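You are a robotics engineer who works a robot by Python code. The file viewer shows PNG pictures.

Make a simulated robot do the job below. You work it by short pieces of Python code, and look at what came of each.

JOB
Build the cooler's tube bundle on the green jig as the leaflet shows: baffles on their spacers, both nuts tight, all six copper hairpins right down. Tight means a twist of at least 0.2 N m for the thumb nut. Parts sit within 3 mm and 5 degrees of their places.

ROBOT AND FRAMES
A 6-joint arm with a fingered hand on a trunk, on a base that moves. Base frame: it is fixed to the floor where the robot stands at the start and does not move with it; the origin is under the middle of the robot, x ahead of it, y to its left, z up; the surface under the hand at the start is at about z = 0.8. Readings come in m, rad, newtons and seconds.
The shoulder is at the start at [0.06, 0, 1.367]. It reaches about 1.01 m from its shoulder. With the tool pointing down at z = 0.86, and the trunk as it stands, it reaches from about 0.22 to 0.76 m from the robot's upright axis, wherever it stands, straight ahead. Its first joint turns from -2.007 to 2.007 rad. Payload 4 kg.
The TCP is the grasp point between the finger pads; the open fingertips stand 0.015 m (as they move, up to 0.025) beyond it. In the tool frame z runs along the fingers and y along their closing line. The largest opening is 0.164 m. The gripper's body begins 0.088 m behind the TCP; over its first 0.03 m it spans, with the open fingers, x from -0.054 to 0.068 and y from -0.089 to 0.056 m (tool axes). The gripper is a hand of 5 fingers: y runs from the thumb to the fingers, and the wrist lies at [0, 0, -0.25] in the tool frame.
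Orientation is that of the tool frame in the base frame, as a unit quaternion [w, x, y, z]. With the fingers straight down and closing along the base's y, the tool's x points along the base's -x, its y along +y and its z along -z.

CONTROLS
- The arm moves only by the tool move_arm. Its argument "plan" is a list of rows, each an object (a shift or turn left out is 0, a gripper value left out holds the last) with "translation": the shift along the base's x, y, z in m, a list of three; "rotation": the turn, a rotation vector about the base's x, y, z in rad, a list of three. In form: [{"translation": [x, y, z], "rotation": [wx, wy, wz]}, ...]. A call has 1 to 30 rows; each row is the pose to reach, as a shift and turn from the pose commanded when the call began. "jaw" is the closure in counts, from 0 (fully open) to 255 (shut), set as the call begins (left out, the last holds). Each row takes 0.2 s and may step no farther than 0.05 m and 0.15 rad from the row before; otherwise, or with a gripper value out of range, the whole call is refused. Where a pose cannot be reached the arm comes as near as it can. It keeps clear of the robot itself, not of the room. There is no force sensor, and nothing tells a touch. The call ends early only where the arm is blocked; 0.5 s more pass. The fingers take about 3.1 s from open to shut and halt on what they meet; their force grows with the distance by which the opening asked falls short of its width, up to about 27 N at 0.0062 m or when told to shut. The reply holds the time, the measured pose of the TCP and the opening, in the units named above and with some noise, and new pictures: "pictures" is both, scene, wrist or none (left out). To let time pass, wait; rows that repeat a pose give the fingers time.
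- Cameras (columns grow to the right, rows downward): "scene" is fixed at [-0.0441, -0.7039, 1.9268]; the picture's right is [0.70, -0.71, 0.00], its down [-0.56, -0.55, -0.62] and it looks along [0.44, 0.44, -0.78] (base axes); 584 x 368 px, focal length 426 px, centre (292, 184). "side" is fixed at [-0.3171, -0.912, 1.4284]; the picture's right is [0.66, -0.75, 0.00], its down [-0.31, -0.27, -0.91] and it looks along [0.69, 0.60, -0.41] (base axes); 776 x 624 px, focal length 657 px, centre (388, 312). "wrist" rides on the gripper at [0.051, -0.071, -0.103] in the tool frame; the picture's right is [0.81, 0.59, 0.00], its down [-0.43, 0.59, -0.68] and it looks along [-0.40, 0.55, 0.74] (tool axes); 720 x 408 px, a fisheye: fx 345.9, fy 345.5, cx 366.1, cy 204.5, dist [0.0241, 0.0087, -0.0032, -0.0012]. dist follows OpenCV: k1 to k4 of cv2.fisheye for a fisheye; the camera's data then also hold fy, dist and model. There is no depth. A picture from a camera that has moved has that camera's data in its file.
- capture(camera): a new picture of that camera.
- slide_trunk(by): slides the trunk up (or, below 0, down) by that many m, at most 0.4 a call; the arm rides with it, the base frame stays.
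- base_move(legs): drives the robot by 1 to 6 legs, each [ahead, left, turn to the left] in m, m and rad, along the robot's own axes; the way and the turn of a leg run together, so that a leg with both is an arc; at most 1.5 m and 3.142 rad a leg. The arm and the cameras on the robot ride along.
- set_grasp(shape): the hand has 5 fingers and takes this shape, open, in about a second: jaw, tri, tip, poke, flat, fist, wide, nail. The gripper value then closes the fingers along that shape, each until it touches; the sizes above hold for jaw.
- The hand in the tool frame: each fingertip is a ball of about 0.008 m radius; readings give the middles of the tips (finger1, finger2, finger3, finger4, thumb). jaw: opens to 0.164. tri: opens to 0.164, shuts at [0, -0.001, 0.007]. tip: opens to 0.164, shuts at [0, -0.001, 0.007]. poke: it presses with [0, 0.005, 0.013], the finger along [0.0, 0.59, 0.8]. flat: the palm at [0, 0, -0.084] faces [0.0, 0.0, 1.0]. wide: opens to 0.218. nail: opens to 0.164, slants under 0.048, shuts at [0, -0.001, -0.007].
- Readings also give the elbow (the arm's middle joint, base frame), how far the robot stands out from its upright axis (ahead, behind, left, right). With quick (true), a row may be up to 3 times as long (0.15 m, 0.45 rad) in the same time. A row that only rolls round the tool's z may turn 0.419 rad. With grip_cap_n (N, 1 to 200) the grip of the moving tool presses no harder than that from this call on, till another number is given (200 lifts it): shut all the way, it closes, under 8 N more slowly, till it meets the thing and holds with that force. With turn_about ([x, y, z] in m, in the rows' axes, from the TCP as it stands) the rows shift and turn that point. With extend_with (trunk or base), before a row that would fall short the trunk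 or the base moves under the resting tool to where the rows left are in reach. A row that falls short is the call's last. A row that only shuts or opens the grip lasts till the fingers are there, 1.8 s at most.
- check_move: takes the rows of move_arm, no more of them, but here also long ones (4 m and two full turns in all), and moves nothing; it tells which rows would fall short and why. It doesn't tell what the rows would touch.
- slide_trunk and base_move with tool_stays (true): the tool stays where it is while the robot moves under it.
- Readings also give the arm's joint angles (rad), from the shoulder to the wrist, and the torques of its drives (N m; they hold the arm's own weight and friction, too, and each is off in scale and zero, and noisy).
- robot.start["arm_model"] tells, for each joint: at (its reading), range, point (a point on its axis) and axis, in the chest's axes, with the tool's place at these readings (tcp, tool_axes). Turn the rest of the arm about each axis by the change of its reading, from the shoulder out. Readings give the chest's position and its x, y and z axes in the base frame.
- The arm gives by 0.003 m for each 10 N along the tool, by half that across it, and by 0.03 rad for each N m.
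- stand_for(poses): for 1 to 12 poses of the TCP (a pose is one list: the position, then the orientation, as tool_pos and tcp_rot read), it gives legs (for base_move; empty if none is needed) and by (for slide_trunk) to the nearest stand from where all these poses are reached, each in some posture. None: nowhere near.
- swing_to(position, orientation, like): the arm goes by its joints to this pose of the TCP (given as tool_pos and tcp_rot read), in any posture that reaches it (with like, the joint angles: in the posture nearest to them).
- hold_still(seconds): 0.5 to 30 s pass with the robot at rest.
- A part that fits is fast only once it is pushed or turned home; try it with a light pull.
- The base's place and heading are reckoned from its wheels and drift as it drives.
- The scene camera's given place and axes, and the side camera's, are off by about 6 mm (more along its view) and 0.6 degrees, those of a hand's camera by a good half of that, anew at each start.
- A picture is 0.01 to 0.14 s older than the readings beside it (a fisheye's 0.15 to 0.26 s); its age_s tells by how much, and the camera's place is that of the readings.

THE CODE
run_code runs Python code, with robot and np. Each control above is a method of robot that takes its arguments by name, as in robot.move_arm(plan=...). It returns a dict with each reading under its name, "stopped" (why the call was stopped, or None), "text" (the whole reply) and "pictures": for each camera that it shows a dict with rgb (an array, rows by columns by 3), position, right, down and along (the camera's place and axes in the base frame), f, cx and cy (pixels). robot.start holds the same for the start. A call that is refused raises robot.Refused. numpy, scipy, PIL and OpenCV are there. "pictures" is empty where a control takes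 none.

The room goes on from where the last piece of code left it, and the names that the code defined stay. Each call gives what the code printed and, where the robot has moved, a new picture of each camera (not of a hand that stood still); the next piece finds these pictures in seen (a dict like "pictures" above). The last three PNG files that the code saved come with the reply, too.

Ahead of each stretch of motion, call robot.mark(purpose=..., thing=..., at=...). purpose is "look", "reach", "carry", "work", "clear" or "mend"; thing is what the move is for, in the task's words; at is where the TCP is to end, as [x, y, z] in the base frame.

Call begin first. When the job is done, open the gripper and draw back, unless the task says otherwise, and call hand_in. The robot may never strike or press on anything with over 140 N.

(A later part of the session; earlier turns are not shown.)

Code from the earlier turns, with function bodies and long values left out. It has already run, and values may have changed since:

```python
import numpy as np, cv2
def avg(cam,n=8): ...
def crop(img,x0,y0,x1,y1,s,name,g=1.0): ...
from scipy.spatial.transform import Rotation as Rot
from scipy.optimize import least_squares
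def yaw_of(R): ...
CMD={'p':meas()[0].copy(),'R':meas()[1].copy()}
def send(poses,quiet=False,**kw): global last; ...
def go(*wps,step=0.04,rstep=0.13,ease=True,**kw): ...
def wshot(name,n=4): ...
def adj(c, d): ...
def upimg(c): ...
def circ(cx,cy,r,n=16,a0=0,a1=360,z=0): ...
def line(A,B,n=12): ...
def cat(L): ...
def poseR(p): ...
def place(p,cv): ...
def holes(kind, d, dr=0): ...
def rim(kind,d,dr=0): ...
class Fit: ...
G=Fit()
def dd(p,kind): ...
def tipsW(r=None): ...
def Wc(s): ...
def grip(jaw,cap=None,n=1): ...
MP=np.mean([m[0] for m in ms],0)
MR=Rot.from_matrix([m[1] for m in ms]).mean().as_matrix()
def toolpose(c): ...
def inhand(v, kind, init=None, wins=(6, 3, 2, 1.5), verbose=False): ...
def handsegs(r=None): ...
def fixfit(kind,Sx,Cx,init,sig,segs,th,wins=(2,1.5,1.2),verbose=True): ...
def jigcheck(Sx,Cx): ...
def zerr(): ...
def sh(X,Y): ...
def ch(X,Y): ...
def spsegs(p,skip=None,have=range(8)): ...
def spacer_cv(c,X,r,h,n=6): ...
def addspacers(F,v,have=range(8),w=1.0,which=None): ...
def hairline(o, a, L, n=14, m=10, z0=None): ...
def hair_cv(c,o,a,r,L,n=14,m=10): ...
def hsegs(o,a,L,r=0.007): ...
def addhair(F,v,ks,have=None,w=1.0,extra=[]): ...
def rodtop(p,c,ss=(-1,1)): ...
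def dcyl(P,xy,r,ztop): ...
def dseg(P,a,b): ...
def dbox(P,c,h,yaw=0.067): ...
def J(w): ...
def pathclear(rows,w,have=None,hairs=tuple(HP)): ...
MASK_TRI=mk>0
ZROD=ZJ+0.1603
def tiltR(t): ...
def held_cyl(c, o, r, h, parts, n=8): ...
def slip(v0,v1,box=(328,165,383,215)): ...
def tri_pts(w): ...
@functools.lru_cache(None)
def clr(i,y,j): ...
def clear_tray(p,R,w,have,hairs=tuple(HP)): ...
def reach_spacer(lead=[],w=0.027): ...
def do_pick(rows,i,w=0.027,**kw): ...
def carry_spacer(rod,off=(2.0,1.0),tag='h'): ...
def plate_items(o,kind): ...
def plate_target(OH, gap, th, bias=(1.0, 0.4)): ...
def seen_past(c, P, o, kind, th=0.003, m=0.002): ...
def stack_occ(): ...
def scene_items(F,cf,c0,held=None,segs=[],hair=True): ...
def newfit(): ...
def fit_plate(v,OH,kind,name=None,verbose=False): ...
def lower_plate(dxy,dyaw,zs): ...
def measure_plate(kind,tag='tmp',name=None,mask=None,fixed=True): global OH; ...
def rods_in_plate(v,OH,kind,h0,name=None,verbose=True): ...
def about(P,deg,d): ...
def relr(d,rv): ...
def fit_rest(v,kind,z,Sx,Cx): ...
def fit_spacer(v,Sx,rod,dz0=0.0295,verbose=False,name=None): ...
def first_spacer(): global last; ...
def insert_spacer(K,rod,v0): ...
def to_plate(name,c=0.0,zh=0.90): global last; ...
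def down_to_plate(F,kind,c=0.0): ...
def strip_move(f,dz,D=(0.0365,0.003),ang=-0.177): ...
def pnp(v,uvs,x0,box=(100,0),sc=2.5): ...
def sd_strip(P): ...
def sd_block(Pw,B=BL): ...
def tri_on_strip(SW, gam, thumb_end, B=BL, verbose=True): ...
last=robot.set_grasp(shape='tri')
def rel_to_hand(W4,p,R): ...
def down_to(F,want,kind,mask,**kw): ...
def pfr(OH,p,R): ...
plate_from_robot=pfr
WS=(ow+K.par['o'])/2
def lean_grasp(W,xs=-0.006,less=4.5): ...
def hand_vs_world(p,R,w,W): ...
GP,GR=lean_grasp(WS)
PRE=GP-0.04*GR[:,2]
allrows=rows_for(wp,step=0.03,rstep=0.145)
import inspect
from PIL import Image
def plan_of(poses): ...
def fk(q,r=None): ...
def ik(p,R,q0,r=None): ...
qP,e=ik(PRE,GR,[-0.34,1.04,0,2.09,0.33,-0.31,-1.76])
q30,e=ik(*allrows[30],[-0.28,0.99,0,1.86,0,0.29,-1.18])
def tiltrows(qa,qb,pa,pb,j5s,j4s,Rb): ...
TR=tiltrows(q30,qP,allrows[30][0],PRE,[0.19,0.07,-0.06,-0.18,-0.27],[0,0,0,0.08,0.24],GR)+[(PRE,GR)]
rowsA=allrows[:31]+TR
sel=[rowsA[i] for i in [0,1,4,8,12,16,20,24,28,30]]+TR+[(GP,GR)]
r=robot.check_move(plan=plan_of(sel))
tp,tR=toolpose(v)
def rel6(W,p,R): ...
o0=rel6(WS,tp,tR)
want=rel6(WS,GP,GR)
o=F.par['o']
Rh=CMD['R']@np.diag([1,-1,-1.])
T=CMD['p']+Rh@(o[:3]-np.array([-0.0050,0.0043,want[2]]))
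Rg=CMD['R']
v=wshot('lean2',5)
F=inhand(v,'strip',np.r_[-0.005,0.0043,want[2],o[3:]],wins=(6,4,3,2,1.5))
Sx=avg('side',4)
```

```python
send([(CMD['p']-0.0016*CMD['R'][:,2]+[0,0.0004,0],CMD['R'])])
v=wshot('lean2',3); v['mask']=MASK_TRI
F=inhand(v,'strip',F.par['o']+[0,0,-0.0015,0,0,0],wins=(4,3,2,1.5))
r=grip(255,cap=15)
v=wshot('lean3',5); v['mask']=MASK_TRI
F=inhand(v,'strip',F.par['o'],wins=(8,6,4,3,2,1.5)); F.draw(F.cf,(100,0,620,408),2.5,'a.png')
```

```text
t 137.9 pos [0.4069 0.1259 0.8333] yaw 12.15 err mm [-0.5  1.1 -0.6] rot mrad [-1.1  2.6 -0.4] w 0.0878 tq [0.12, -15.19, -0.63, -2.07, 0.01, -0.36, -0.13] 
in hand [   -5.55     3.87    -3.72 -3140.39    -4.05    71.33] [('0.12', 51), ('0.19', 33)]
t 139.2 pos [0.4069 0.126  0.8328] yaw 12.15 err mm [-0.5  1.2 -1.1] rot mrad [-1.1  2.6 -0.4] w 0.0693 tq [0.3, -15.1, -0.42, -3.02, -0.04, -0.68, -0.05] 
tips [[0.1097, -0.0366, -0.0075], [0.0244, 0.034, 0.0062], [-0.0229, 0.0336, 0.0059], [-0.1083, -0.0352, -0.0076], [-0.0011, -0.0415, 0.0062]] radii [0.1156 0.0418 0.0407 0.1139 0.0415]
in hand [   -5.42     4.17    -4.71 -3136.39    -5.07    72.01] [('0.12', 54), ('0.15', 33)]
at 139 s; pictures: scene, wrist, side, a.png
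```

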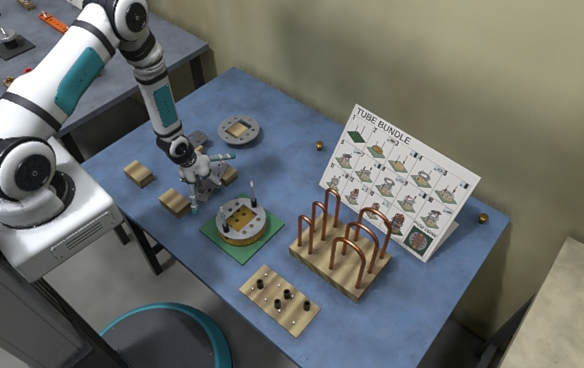

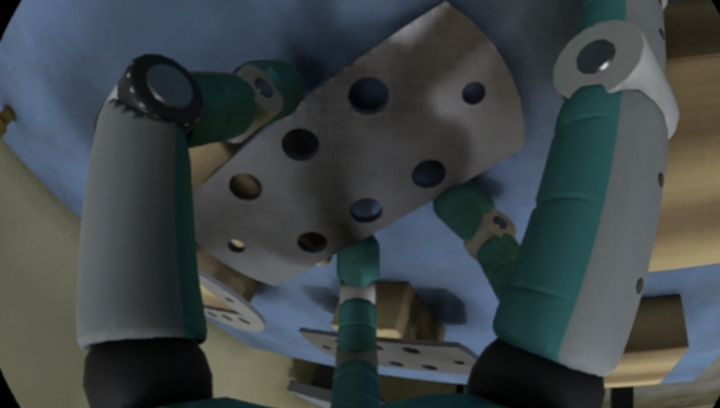

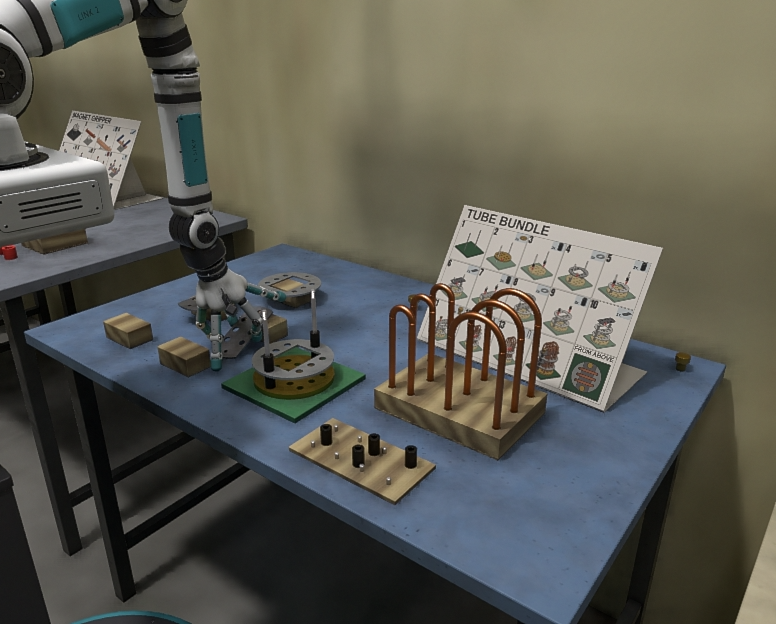

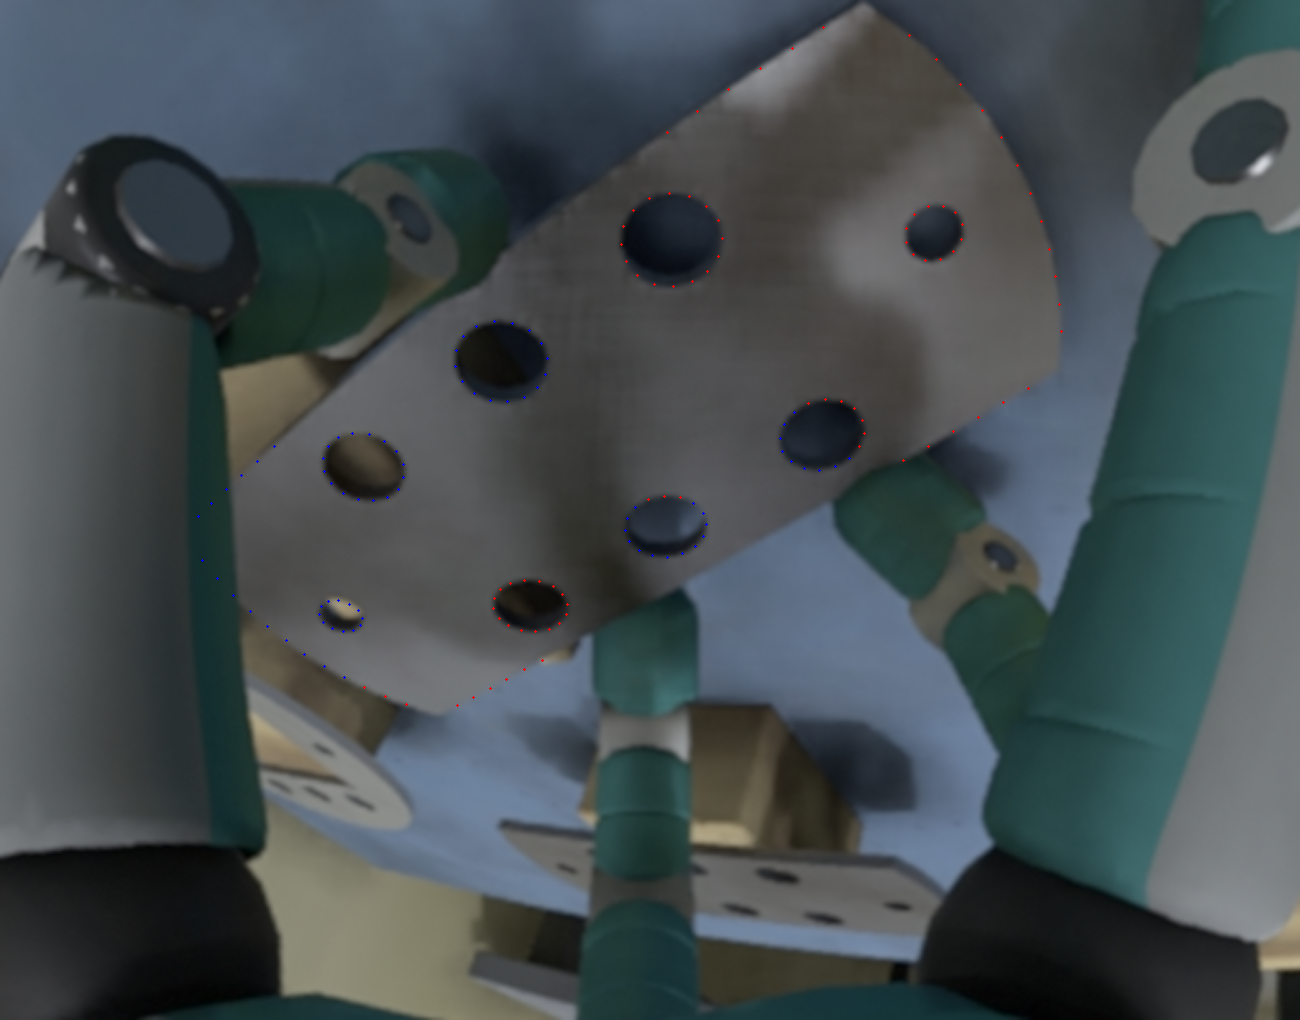

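```python
robot.mark(purpose='carry',thing='strip baffle',at=[0.375,-0.076,0.895])
R=CMD['R']; p0=CMD['p'].copy()
send([(p0+[0,0,z],R) for z in (0.004,0.012,0.024,0.038,0.046)])
v=wshot('lean4',5); v['mask']=MASK_TRI; print(last['fingertips'],last['joint angles'])
F=inhand(v,'strip',F.par['o'],wins=(8,6,4,3,2,1.5)); F.draw(F.cf,(100,0,620,408),2.5,'a.png')
```

```text
t 140.7 pos [0.4071 0.1253 0.8796] yaw 12.13 err mm [-0.3  0.5 -0.3] rot mrad [-1.3  4.8 -0.7] w 0.0689 tq [0.92, -16.18, 0.03, -3.09, -0.13, -0.96, -0.02] 
[[0.1004, -0.0332, -0.0002], [0.0235, 0.0325, 0.0062], [-0.0229, 0.0336, 0.0059], [-0.0936, -0.0304, 0.0028], [-0.0011, -0.0415, 0.0062]] [-0.328, 1.014, 0.0, 2.08, 0.342, -0.271, -1.792]
in hand [   -5.23     4.09    -4.76 -3137.05    -7.81    56.08] [('0.11', 50), ('0.43', 31)]
at 141 s; pictures: scene, wrist, side, a.png
```

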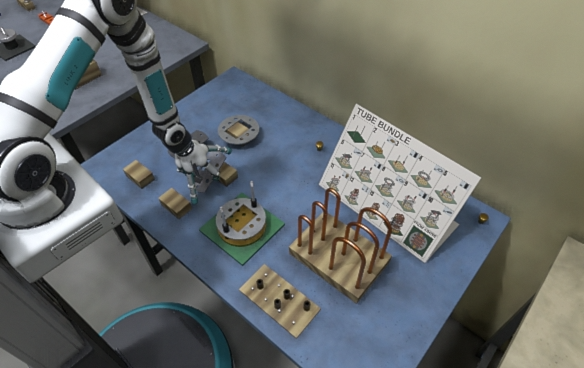

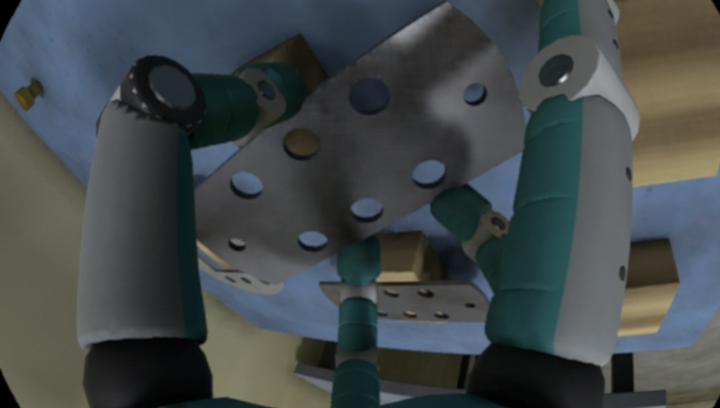

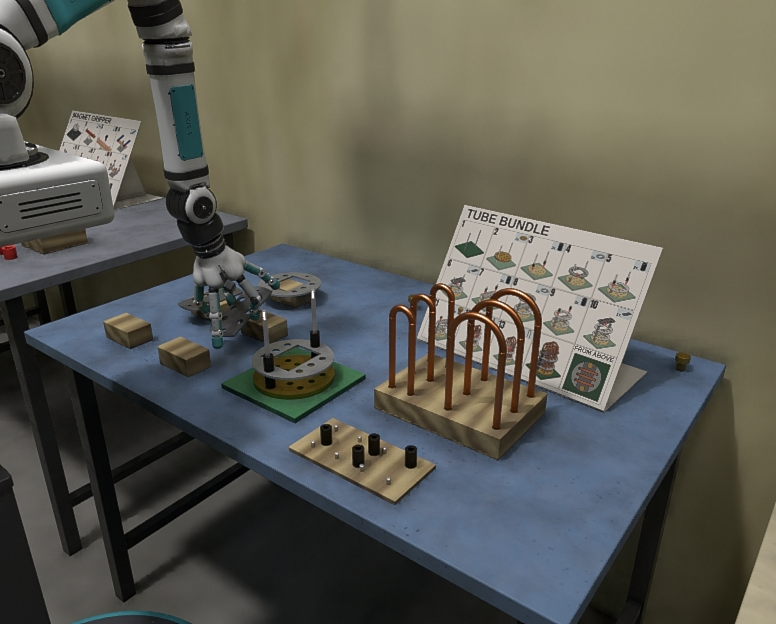

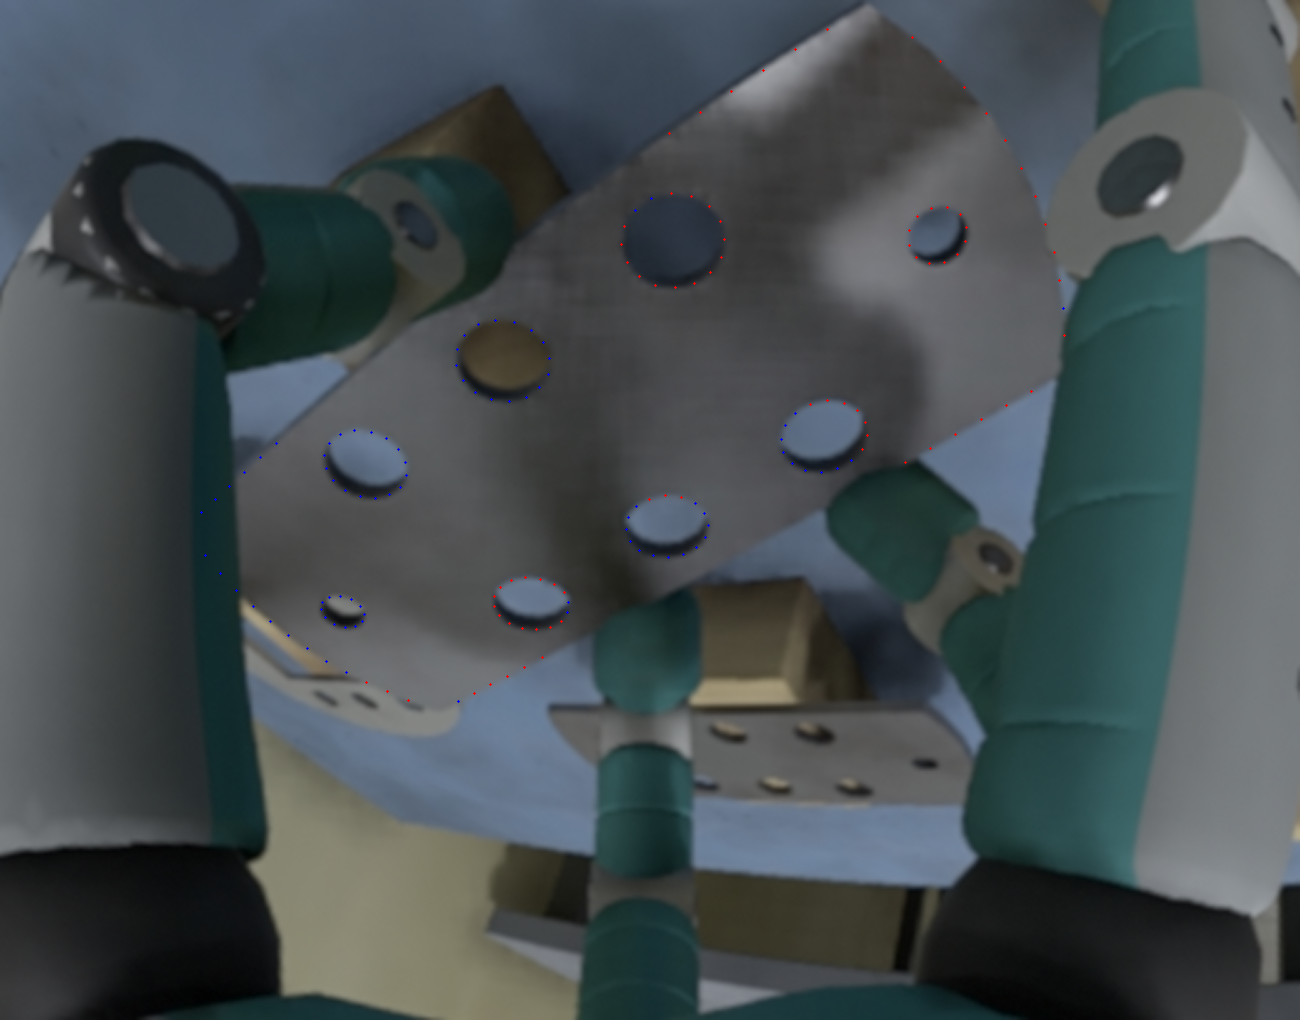

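```python
OH=F.par['o'].copy(); DG=np.diag([1,-1,-1.])
def tcp_for_plate(OH,X,yaw):
    Rh=Rot.from_euler('z',yaw).as_matrix()@poseR(OH).T; return np.array(X)-Rh@OH[:3],Rh@DG
XT=np.r_[G.par['jig'][:2]+[0.00005,0.00055]-[0.0006,0.0008],ZROD+0.006+0.004]
T,RT=tcp_for_plate(OH,XT,G.par['jig'][3]-0.0015); print(T,yaw_of(RT),RT[:,2])
qa,_=ik(CMD['p'],CMD['R'],last['joint angles']); pm=np.array([0.392,0.045,0.992])
qm,_=ik(pm,RT,[-0.1,0.8,0,2.0,0,0.35,-1.5]); qT,_=ik(T,RT,qm); print(qa,qm,qT)
def jrows(qa,qb,ps,j5s,j4s):
    out=[]
    for p,j5,j4 in zip(ps,j5s,j4s):
        s=(j5-qa[5])/(qb[5]-qa[5]); roll=(qa[4]+qa[6])*(1-s)+(qb[4]+qb[6])*s
        f=lambda x:fk([x[0],x[1],0,x[2],j4,j5,roll-j4])[0]-p
        x=least_squares(f,qa[[0,1,3]]).x; out.append(fk([x[0],x[1],0,x[2],j4,j5,roll-j4]))
    return out
p0=CMD['p'].copy()
ps=[p0+(pm-p0)*np.array([a,a,b]) for a,b in ((0.01,0.08),(0.05,0.26),(0.14,0.46),(0.28,0.65),(0.48,0.81),(0.73,0.93))]
rows=jrows(qa,qm,ps,[-0.24,-0.16,-0.06,0.06,0.17,0.27],[0.25,0.1,0,0,0,0.0])+[(pm,RT)]
for s,dz in ((0.22,0.011),(0.45,0.012),(0.68,0.012),(0.87,0.010),(0.97,0.006),(1,0.002),(1,0)): rows.append((np.r_[(pm+(T-pm)*s)[:2],T[2]+dz],RT))
pr=(CMD['p'],CMD['R'])
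for p,R in rows:
    print(np.round(p,4),'%.1f'%yaw_of(R),np.round(R[:,2],2),'%.3f %.3f'%(np.linalg.norm(p-pr[0]),np.linalg.norm(Rot.from_matrix(R@pr[1].T).as_rotvec()))); pr=(p,R)
print(robot.check_move(plan=plan_of(rows))['text'])
```

```text
[ 0.3712 -0.0759  0.9852] 3.4819463550456873 [-0.0555 -0.0112 -0.9984]
[-0.331   1.0169  0.      2.0776  0.3535 -0.2758 -1.7987] [-0.1107  0.7154  0.      2.0726 -0.0143  0.4086 -1.5076] [ 0.1735  0.7127  0.      2.12   -0.0593  0.3606 -1.7491]
[0.4073 0.124  0.8889] 10.9 [ 0.29  0.03 -0.96] 0.009 0.038
[0.4067 0.1208 0.909 ] 9.4 [ 0.26  0.06 -0.97] 0.020 0.053
[0.4053 0.1136 0.9315] 8.7 [ 0.21  0.06 -0.98] 0.024 0.049
[0.4031 0.1024 0.9528] 8.3 [ 0.15  0.04 -0.99] 0.024 0.062
[0.4    0.0865 0.9707] 7.1 [ 0.1   0.02 -1.  ] 0.024 0.064
[0.3962 0.0665 0.9842] 5.3 [ 0.04  0.01 -1.  ] 0.024 0.068
[0.392 0.045 0.992] 3.5 [-0.06 -0.01 -1.  ] 0.023 0.099
[0.3874 0.0184 0.9962] 3.5 [-0.06 -0.01 -1.  ] 0.027 0.000
[ 0.3826 -0.0094  0.9972] 3.5 [-0.06 -0.01 -1.  ] 0.028 0.000
[ 0.3779 -0.0372  0.9972] 3.5 [-0.06 -0.01 -1.  ] 0.028 0.000
[ 0.3739 -0.0602  0.9952] 3.5 [-0.06 -0.01 -1.  ] 0.023 0.000
[ 0.3718 -0.0723  0.9912] 3.5 [-0.06 -0.01 -1.  ] 0.013 0.000
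[ 0.3712 -0.0759  0.9872] 3.5 [-0.06 -0.01 -1.  ] 0.005 0.000
[ 0.3712 -0.0759  0.9852] 3.5 [-0.06 -0.01 -1.  ] 0.002 0.000
every row is in reach
fingertips at the last pose, as now bent (base frame): [[0.274, -0.114, 0.991], [0.346, -0.044, 0.98], [0.392, -0.041, 0.977], [0.466, -0.1, 0.977], [0.374, -0.117, 0.979]]
at 141 s; pictures: scene, wrist, side
```

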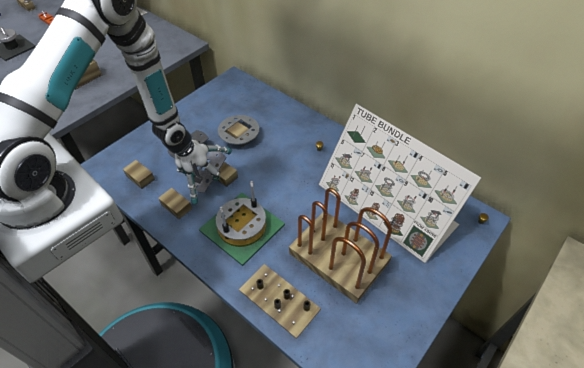

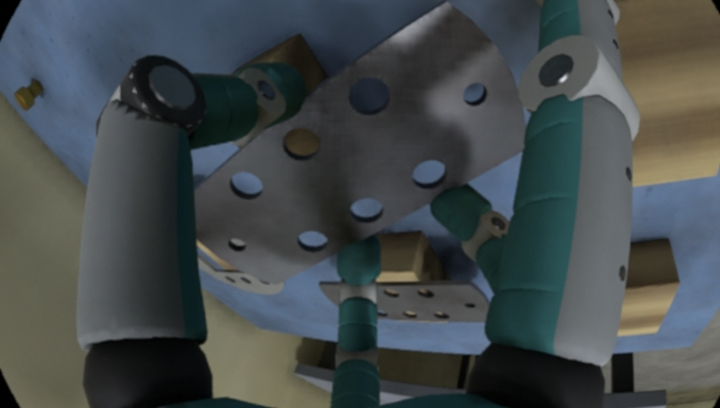

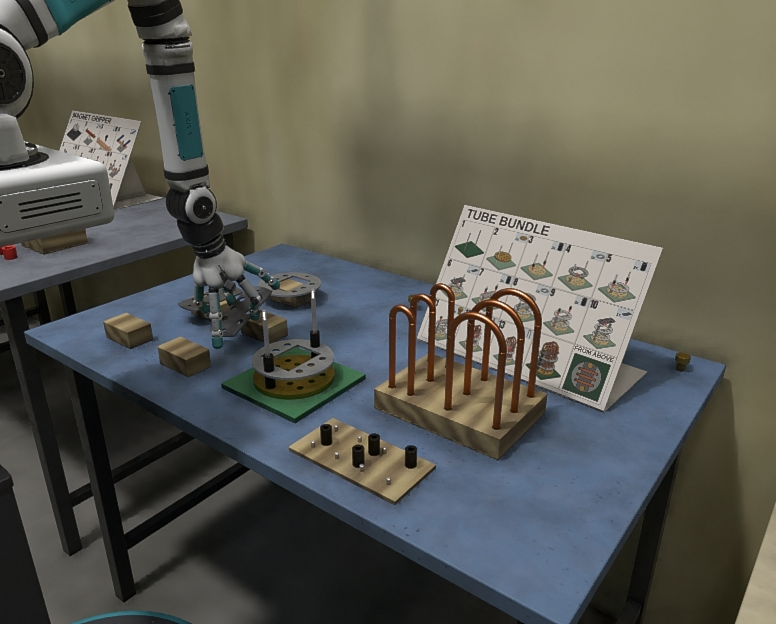

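```python
send(rows)
v=wshot('s1h',6); print(last['fingertips'],last['joint angles']); print(type(MASK_TRI),getattr(MASK_TRI,'shape',None),getattr(MASK_TRI,'dtype',None), MASK_TRI.mean())
im=v['rgb'].copy(); im[MASK_TRI>0]=(im[MASK_TRI>0]*0.6+[80,0,0]).astype(np.uint8)
Image.fromarray(im).resize((1440,816),Image.LANCZOS).save('a.png')
crop(v['rgbf'],0,0,720,408,2,'b.png',0.7)
```

```text
t 143.9 pos [ 0.3723 -0.0745  0.9847] yaw 3.66 err mm [ 1.1  1.4 -0.5] rot mrad [ 1.7 -1.7  3. ] w 0.0687 tq [-0.26, -13.95, -0.35, -5.73, -0.23, 0.06, -0.03] 
[[0.1004, -0.0332, -0.0002], [0.0237, 0.0318, 0.0057], [-0.0235, 0.0316, 0.0062], [-0.0883, -0.0295, 0.005], [0.0, -0.0432, 0.0056]] [0.176, 0.71, 0.0, 2.122, -0.054, 0.361, -1.759]
<class 'numpy.ndarray'> (408, 720) bool 0.4395663126361656
at 144 s; pictures: scene, wrist, side, a.png, b.png
```

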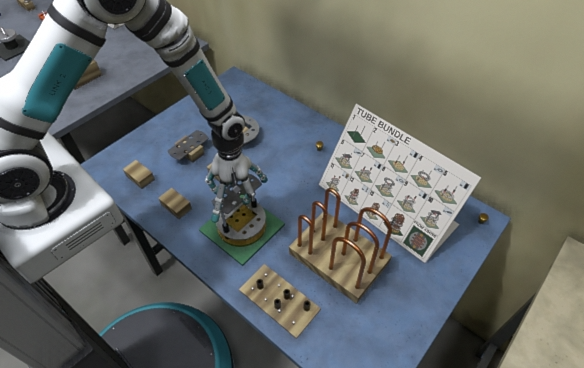

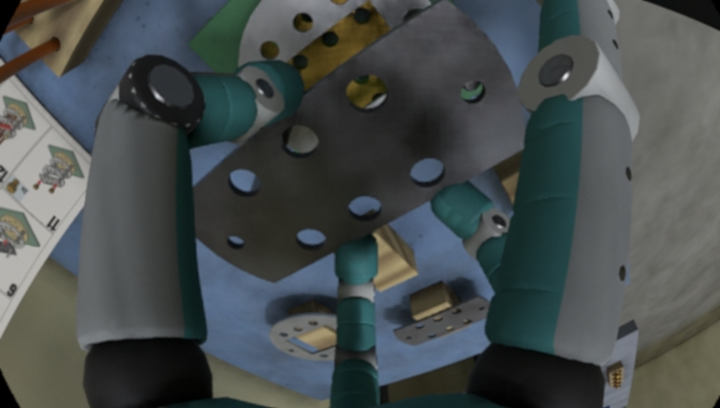

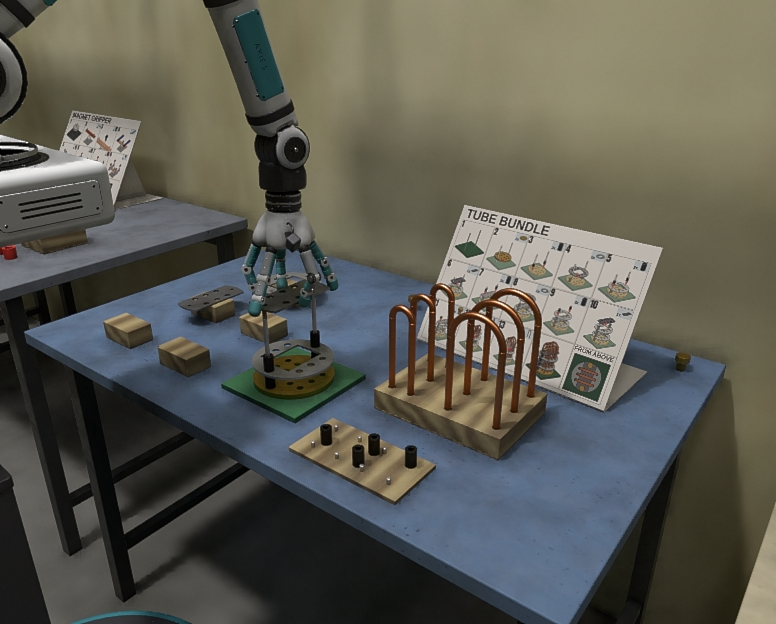

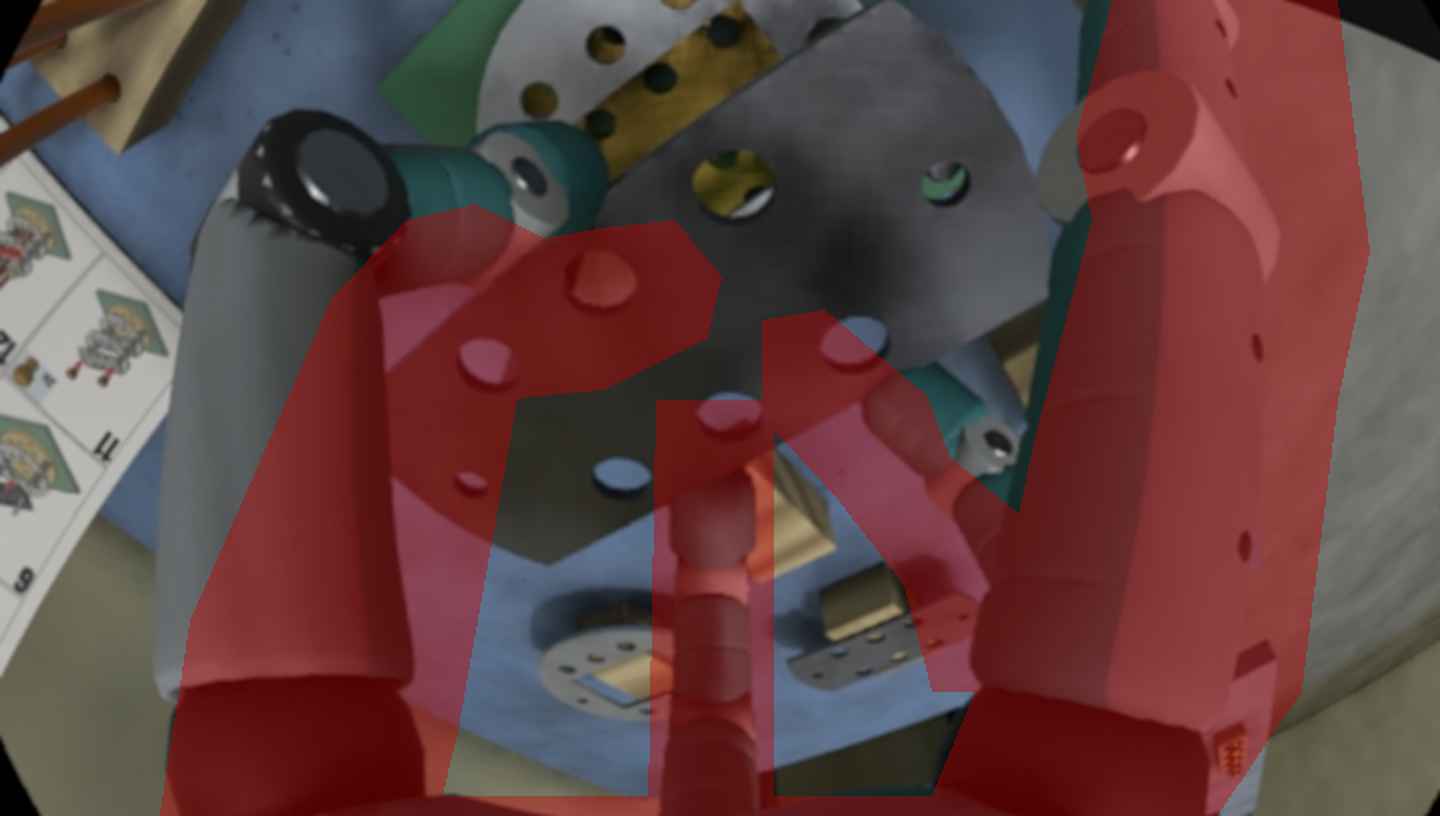

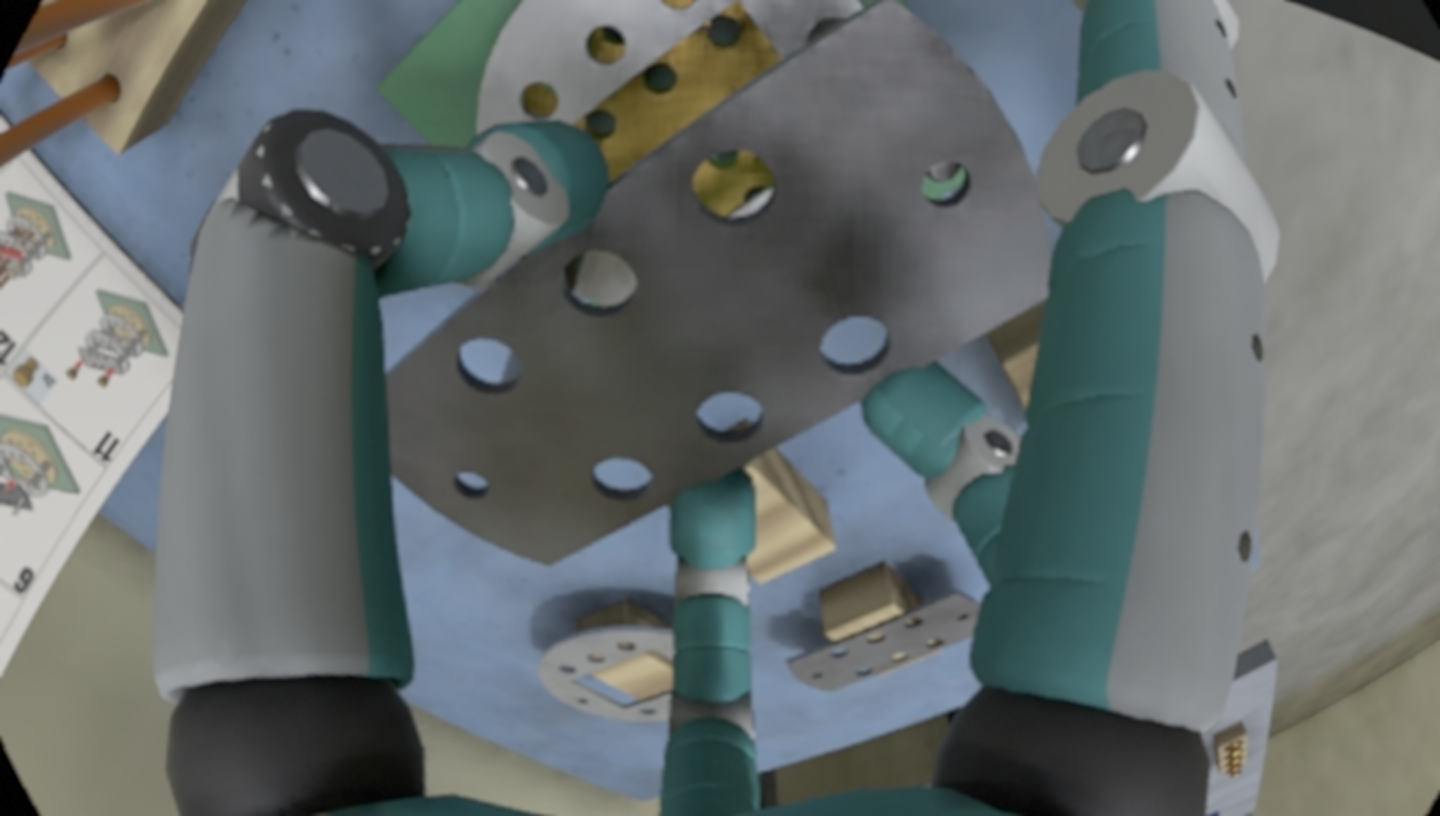

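```python
def mkmask(polys,sc=2.0,grow=3):
    m=np.zeros((408,720),np.uint8)
    for P in polys: cv2.fillPoly(m,[np.round(np.array(P)/sc).astype(np.int32)],1)
    return cv2.dilate(m,np.ones((2*grow+1,2*grow+1),np.uint8))>0
MASK_STRIP=mkmask([[(150,816),(155,640),(190,240),(260,120),(330,108),(385,145),(470,140),(520,120),(590,125),(610,175),(590,230),(480,288),(385,298),(415,660),(428,816)],
 [(660,816),(672,510),(700,478),(750,470),(758,816)],[(862,400),(890,368),(940,362),(1025,430),(1010,560),(985,585),(925,485)],
 [(935,816),(975,660),(1050,270),(1035,170),(1078,90),(1085,0),(1245,0),(1285,240),(1235,720),(1205,816)],[(400,816),(440,792),(950,785),(950,816)]])
v['mask']=MASK_STRIP
F=inhand(v,'strip',OH,wins=(6,4,3,2,1.5)); OH=F.par['o'].copy(); F.draw(F.cf,(100,0,620,408),2.5,'a.png')
ow=fit_plate(v,OH,'strip','b.png',verbose=True)
Sx=avg('side',8); Cx=avg('scene',8)
K=fixfit('strip',Sx,Cx,ow,[.002,.002,.001,.005,.003,.003],handsegs(),0.003,verbose=True); print('fixed: plate-jig',np.round((K.par['o'][:4]-G.par['jig'])*1e3,2),K.par['o'][4:]*1e3,K.sd['o']*1e3)
K.draw(K.cf['S'],(230,250,350,340),10,'c.png')
```

```text
in hand [   -5.37     5.09    -6.57 -3142.55    -9.12    69.41] [('0.54', 101), ('0.29', 25)]
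sheeth:35/42,0.12 ringh:31/38,0.15 ringr:7/15,0.11 jig:8/13,0.27 s2:3/7,1.17 s3:11/12,1.23
n [-2.9  -0.1  -1.79 -1.38  1.03 -0.5 ] +- [2.05 1.78 1.76 0.51 0.55 0.43]
dr [0.12] +- [0.05]
wrist: plate-jig [  1.93  -1.84 168.72  -5.02] tilt [  4.8 -14. ] sd [2.05 1.78 1.76 0.51 0.55 0.43] tool-CMD [ 2.38 -0.61  0.24]
Sh:71/78,0.19 Sr:24/25,0.48 Ch:42/42,0.25 Cr:20/21,0.19
o [378.34 -81.53 980.63  60.45   4.2  -10.39] +- [0.4  0.46 0.32 3.7  2.78 2.57]
drS [-0.28] +- [0.16]
drC [-0.35] +- [0.2]
fixed: plate-jig [  1.39  -2.08 170.79  -6.59] [  4.2009 -10.3887] [0.3977 0.4638 0.3246 3.7007 2.7763 2.5679]
at 144 s; pictures: a.png, b.png, c.png
```

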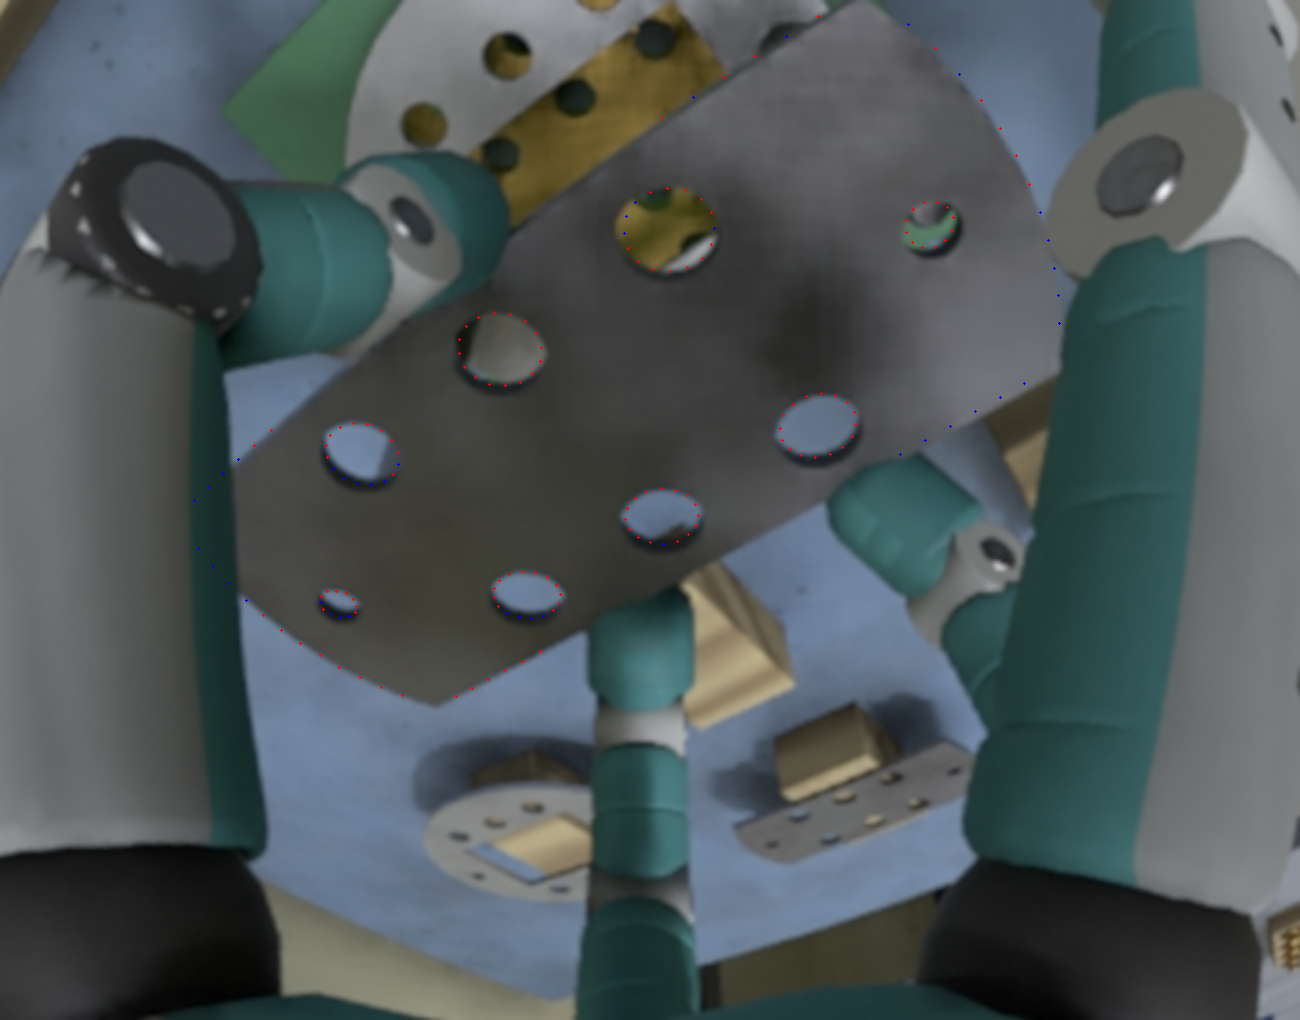

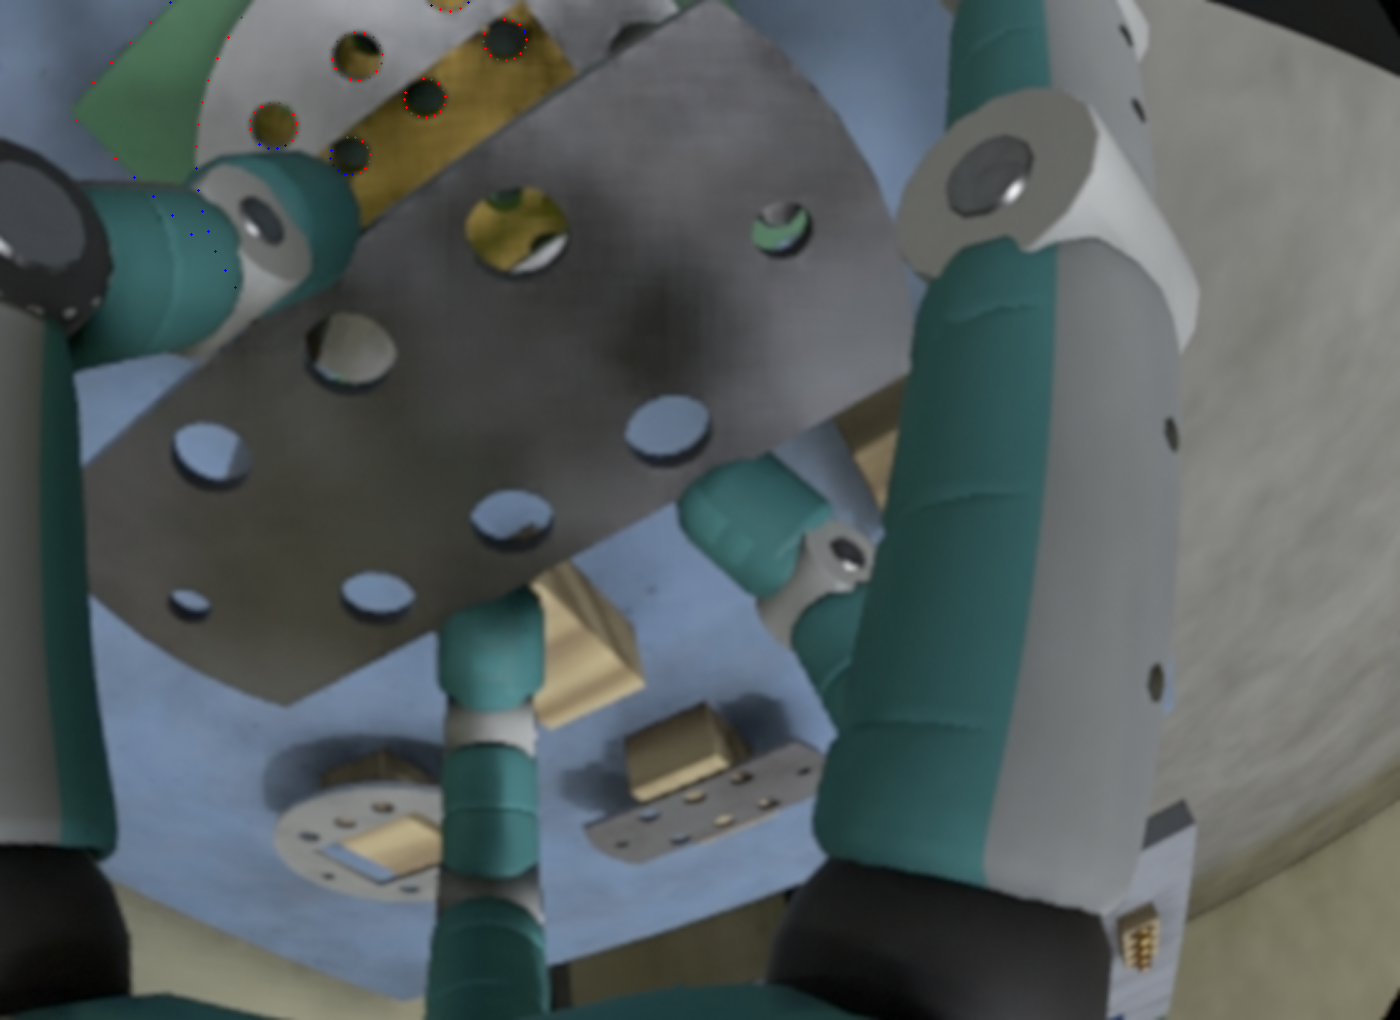

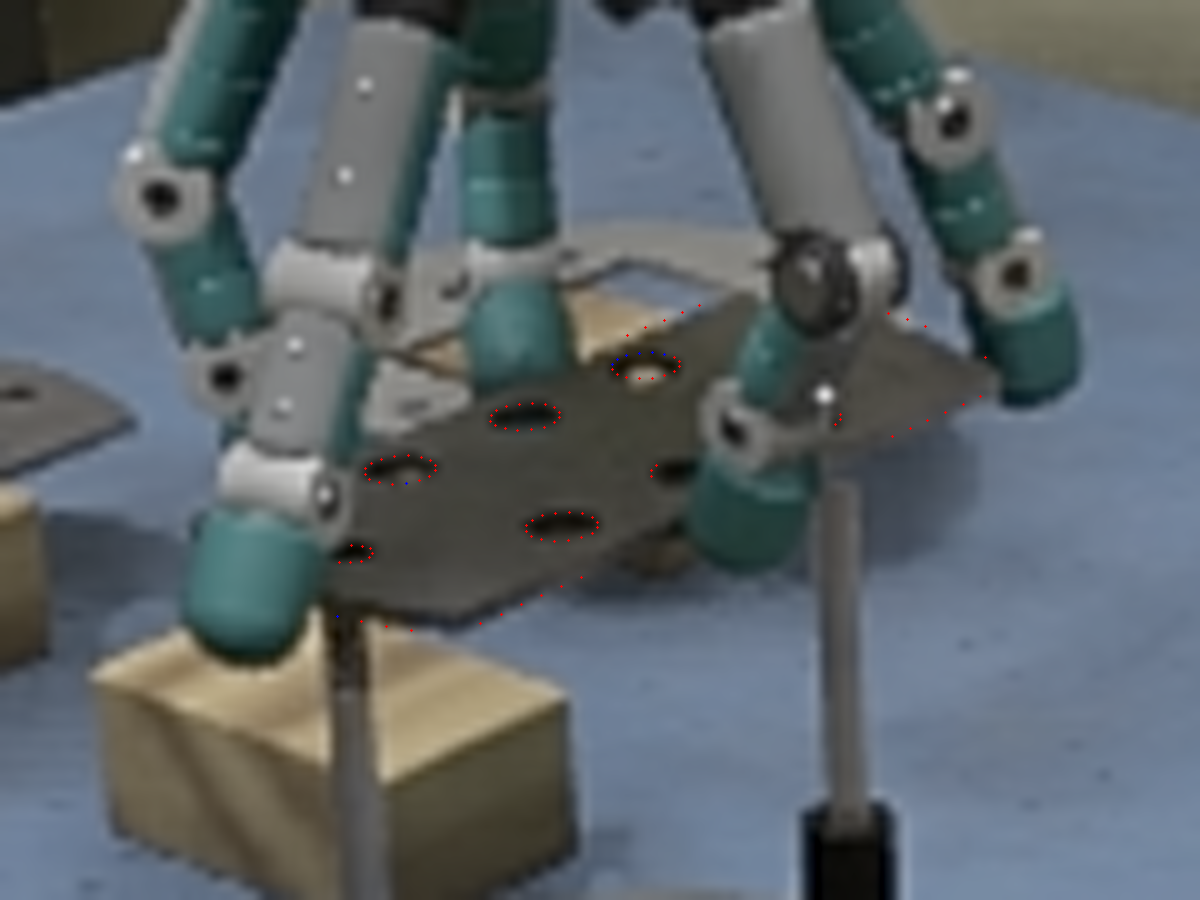

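```python
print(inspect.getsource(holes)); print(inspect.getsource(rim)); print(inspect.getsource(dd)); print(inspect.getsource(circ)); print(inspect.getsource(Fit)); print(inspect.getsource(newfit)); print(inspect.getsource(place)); print(dd(G.par,'strip'),dd(G.par,'ring'),dd(G.par,'sheet'))
```

```text
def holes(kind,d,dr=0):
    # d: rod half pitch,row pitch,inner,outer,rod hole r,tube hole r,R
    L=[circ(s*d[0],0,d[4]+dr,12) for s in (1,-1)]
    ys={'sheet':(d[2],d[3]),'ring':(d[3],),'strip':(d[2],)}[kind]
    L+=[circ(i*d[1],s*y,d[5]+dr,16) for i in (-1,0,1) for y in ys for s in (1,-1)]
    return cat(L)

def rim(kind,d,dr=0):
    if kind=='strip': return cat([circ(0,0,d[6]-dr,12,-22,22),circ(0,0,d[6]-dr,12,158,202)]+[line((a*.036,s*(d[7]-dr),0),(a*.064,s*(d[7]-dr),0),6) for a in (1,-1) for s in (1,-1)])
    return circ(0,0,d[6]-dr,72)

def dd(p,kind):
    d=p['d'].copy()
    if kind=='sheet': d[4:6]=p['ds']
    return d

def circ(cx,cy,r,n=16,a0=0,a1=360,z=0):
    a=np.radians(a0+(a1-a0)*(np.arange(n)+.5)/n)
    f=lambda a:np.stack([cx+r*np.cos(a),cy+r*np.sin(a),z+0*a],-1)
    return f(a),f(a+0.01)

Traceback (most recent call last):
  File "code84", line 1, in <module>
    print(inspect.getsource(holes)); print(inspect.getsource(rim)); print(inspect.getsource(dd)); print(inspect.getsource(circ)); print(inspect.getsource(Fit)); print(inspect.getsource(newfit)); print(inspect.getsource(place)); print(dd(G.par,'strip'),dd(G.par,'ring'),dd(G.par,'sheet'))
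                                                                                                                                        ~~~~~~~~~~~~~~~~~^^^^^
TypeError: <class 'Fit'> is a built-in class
at 144 s; pictures: none, as the robot has not moved
```

```python
print(dd(G.par,'strip'),dd(G.par,'ring'),dd(G.par,'sheet')); print({k:np.round(x,4).tolist() for k,x in G.par.items()})
```

```text
[0.06   0.03   0.02   0.0449 0.0039 0.0064 0.0751 0.0326] [0.06   0.03   0.02   0.0449 0.0039 0.0064 0.0751 0.0326] [0.06   0.03   0.02   0.0449 0.0039 0.0062 0.0751 0.0326]
{'C': [0.0149, 0.0034, 0.0081, 0.0033, 0.0035, 0.0086], 'S': [0.0006, 0.0034, -0.0039, 0.0007, 0.0012, 0.0016], 'W': [0.0006, 0.0015, -0.004, 0.0044, -0.0001, 0.0068], 'nw1': [-0.0003, 0.0004, -0.0005, 0.0002, 0.0008, -0.0007], 'drw1': [-0.0002], 'nw2': [0.0023, -0.0022, -0.0014, -0.0003, -0.0014, 0.0005], 'drw2': [-0.0001], 'nw3': [0.0006, -0.0008, -0.0005, 0.0002, -0.0005, 0.0004], 'drw3': [0.0001], 'drS': [-0.0002], 'drC': [-0.0005], 'd': [0.06, 0.03, 0.02, 0.0449, 0.0039, 0.0064, 0.0751, 0.0326], 'ds': [0.0039, 0.0062], 'sheet': [0.2825, 0.1349, 0.8486, 0.0661], 'strip1': [0.4732, 0.1277, 0.8428, 0.0682], 'strip2': [0.4623, 0.2974, 0.8427, 0.0676], 'ring2': [0.6376, 0.2287, 0.8429, 0.0672], 'ring1': [0.2699, 0.3248, 0.8426, 0.067], 'jig': [0.377, -0.0794, 0.8098, 0.067], 'jd': [0.0949, 0.0039, 0.0601], 'th': [0.0101, 0.0002, 0.0102], 'nw4': [-0.0022, 0.0001, 0.0, 0.0007, 0.001, -0.0007], 'drw4': [0.0002], 'nw5': [-0.0015, 0.0004, 0.0008, 0.0004, 0.0001, 0.0001], 'drw5': [0.0002], 'sheetb': [0.2825, 0.1348, 0.8486, 0.0668], 'nw13': [0.0012, 0.0023, 0.0012, -0.0009, 0.0004, 0.0002], 'drw13': [-0.0001], 'sheetj': [0.3771, -0.0791, 0.8205, 0.0665], 'spd': [0.0086, 0.0288, 0.8358, 0.004], 'sp0': [0.3133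, -0.2543], 'sp1': [0.2788, -0.2671], 'sp2': [0.3041, -0.302], 'sp3': [0.2616, -0.308], 'sp4': [0.3095, -0.3418], 'sp5': [0.272, -0.3435], 'sp6': [0.3231, -0.4045], 'sp7': [0.2808, -0.4058], 's1': [0.4403, -0.2865, 0.973, 0.0645, -0.0009, -0.0014], 's2': [0.5001, -0.2827, 0.9732, 0.0657, -0.0, -0.0001], 's3': [0.5602, -0.2787, 0.9732, 0.0651, 0.0007, 0.0011], 'l1': [0.4497, -0.4262, 0.9731, 0.067, -0.0003, 0.0], 'l2': [0.5102, -0.422, 0.9728, 0.0679, -0.001, 0.0018], 'l3': [0.5702, -0.4181, 0.9731, 0.0646, 0.0007, 0.0008], 'hr': [0.0055], 'rt': [0.003, 0.1605]}
at 144 s; pictures: none, as the robot has not moved
```

```python
def handcam(v):
    c=dict(v); c['position']=DG@MP; c['right'],c['down'],c['along']=MR@DG; c=adj(c,G.par['W']); c['_up']=upimg(v); return c
def holelist(kind,d):
    ys={'sheet':(d[2],d[3]),'ring':(d[3],),'strip':(d[2],)}[kind]
    return [(s*d[0],0,d[4]) for s in (1,-1)]+[(i*d[1],s*y,d[5]) for i in (-1,0,1) for y in ys for s in (1,-1)]
def inhand2(v,kind,init,wins=(2,1.5,1.2),verbose=False,rodholes=True):
    c=handcam(v); F=Fit(); F.add('o',init,[.01,.01,.01,.1,.05,.05]); F.add('dr',[0],0.0003); F.add('th',[0.003],0.0004); cf=lambda p:c; d=dd(G.par,kind)
    a=poseR(init).T@(c['position']-init[:3]); HL=holelist(kind,d)[0 if rodholes else 2:]; AZ=[np.degrees(np.arctan2(a[1]-y,a[0]-x)) for x,y,r in HL]
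    F.item('near',cf,lambda p,c:place(p['o'],cat([circ(x,y,r+p['dr'][0],10,az-80,az+80) for (x,y,r),az in zip(HL,AZ)])))
    F.item('far',cf,lambda p,c:place(p['o'],cat([circ(x,y,r+p['dr'][0],8,az+115,az+245,-p['th'][0]) for (x,y,r),az in zip(HL,AZ)])),0.7)
    def rimf(p,c):
        R=d[6]-p['dr'][0]; h=d[7]-p['dr'][0]
        if kind=='strip':
            A,B=cat([circ(0,0,R,14,-23,23),circ(0,0,R,14,157,203)]+[line((-.064,s*h,0),(.064,s*h,0),30) for s in (1,-1)]); n=A[:,:2].copy(); n[28:,0]=0
        else: A,B=circ(0,0,R,72); n=A[:,:2].copy()
        near=((a[:2]-A[:,:2])*n).sum(1)>0; A=A.copy(); B=B.copy(); A[near,2]-=p['th'][0]; B[near,2]-=p['th'][0]; return place(p['o'],(A,B))
    F.item('rim',cf,rimf,0.8)
    F.solve(wins,verbose=verbose); F.cf=cf; print('in hand',np.round(F.par['o']*1e3,2),'th %.2f dr %.2f'%(F.par['th'][0]*1e3,F.par['dr'][0]*1e3),[('%.2f'%np.median(np.abs(r)),len(r)) for r in F.res(F.par)]); return F
o=OH.copy(); o[2]=-0.0052
F=inhand2(v,'strip',o,wins=(3,2,1.5,1.2),verbose=True); OH=F.par['o'].copy(); F.draw(F.cf,(160,0,560,300),3.5,'a.png')
ow=fit_plate(v,OH,'strip')
```

```text
near:76/80,0.15 far:64/64,0.20 rim:49/88,0.20
o [   -5.41     5.2     -5.18 -3137.     -17.38    53.4 ] +- [0.04 0.05 0.11 0.89 2.06 1.43]
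dr [0.29] +- [0.04]
th [3.36] +- [0.14]
in hand [   -5.41     5.2     -5.18 -3137.     -17.38    53.4 ] th 3.36 dr 0.29 [('0.15', 76), ('0.20', 64), ('0.20', 49)]
wrist: plate-jig [  2.06  -1.93 170.11   0.26] tilt [12.   2.5] sd [2.05 1.78 1.76 0.51 0.55 0.43] tool-CMD [ 2.38 -0.61  0.24]
at 144 s; pictures: a.png
```

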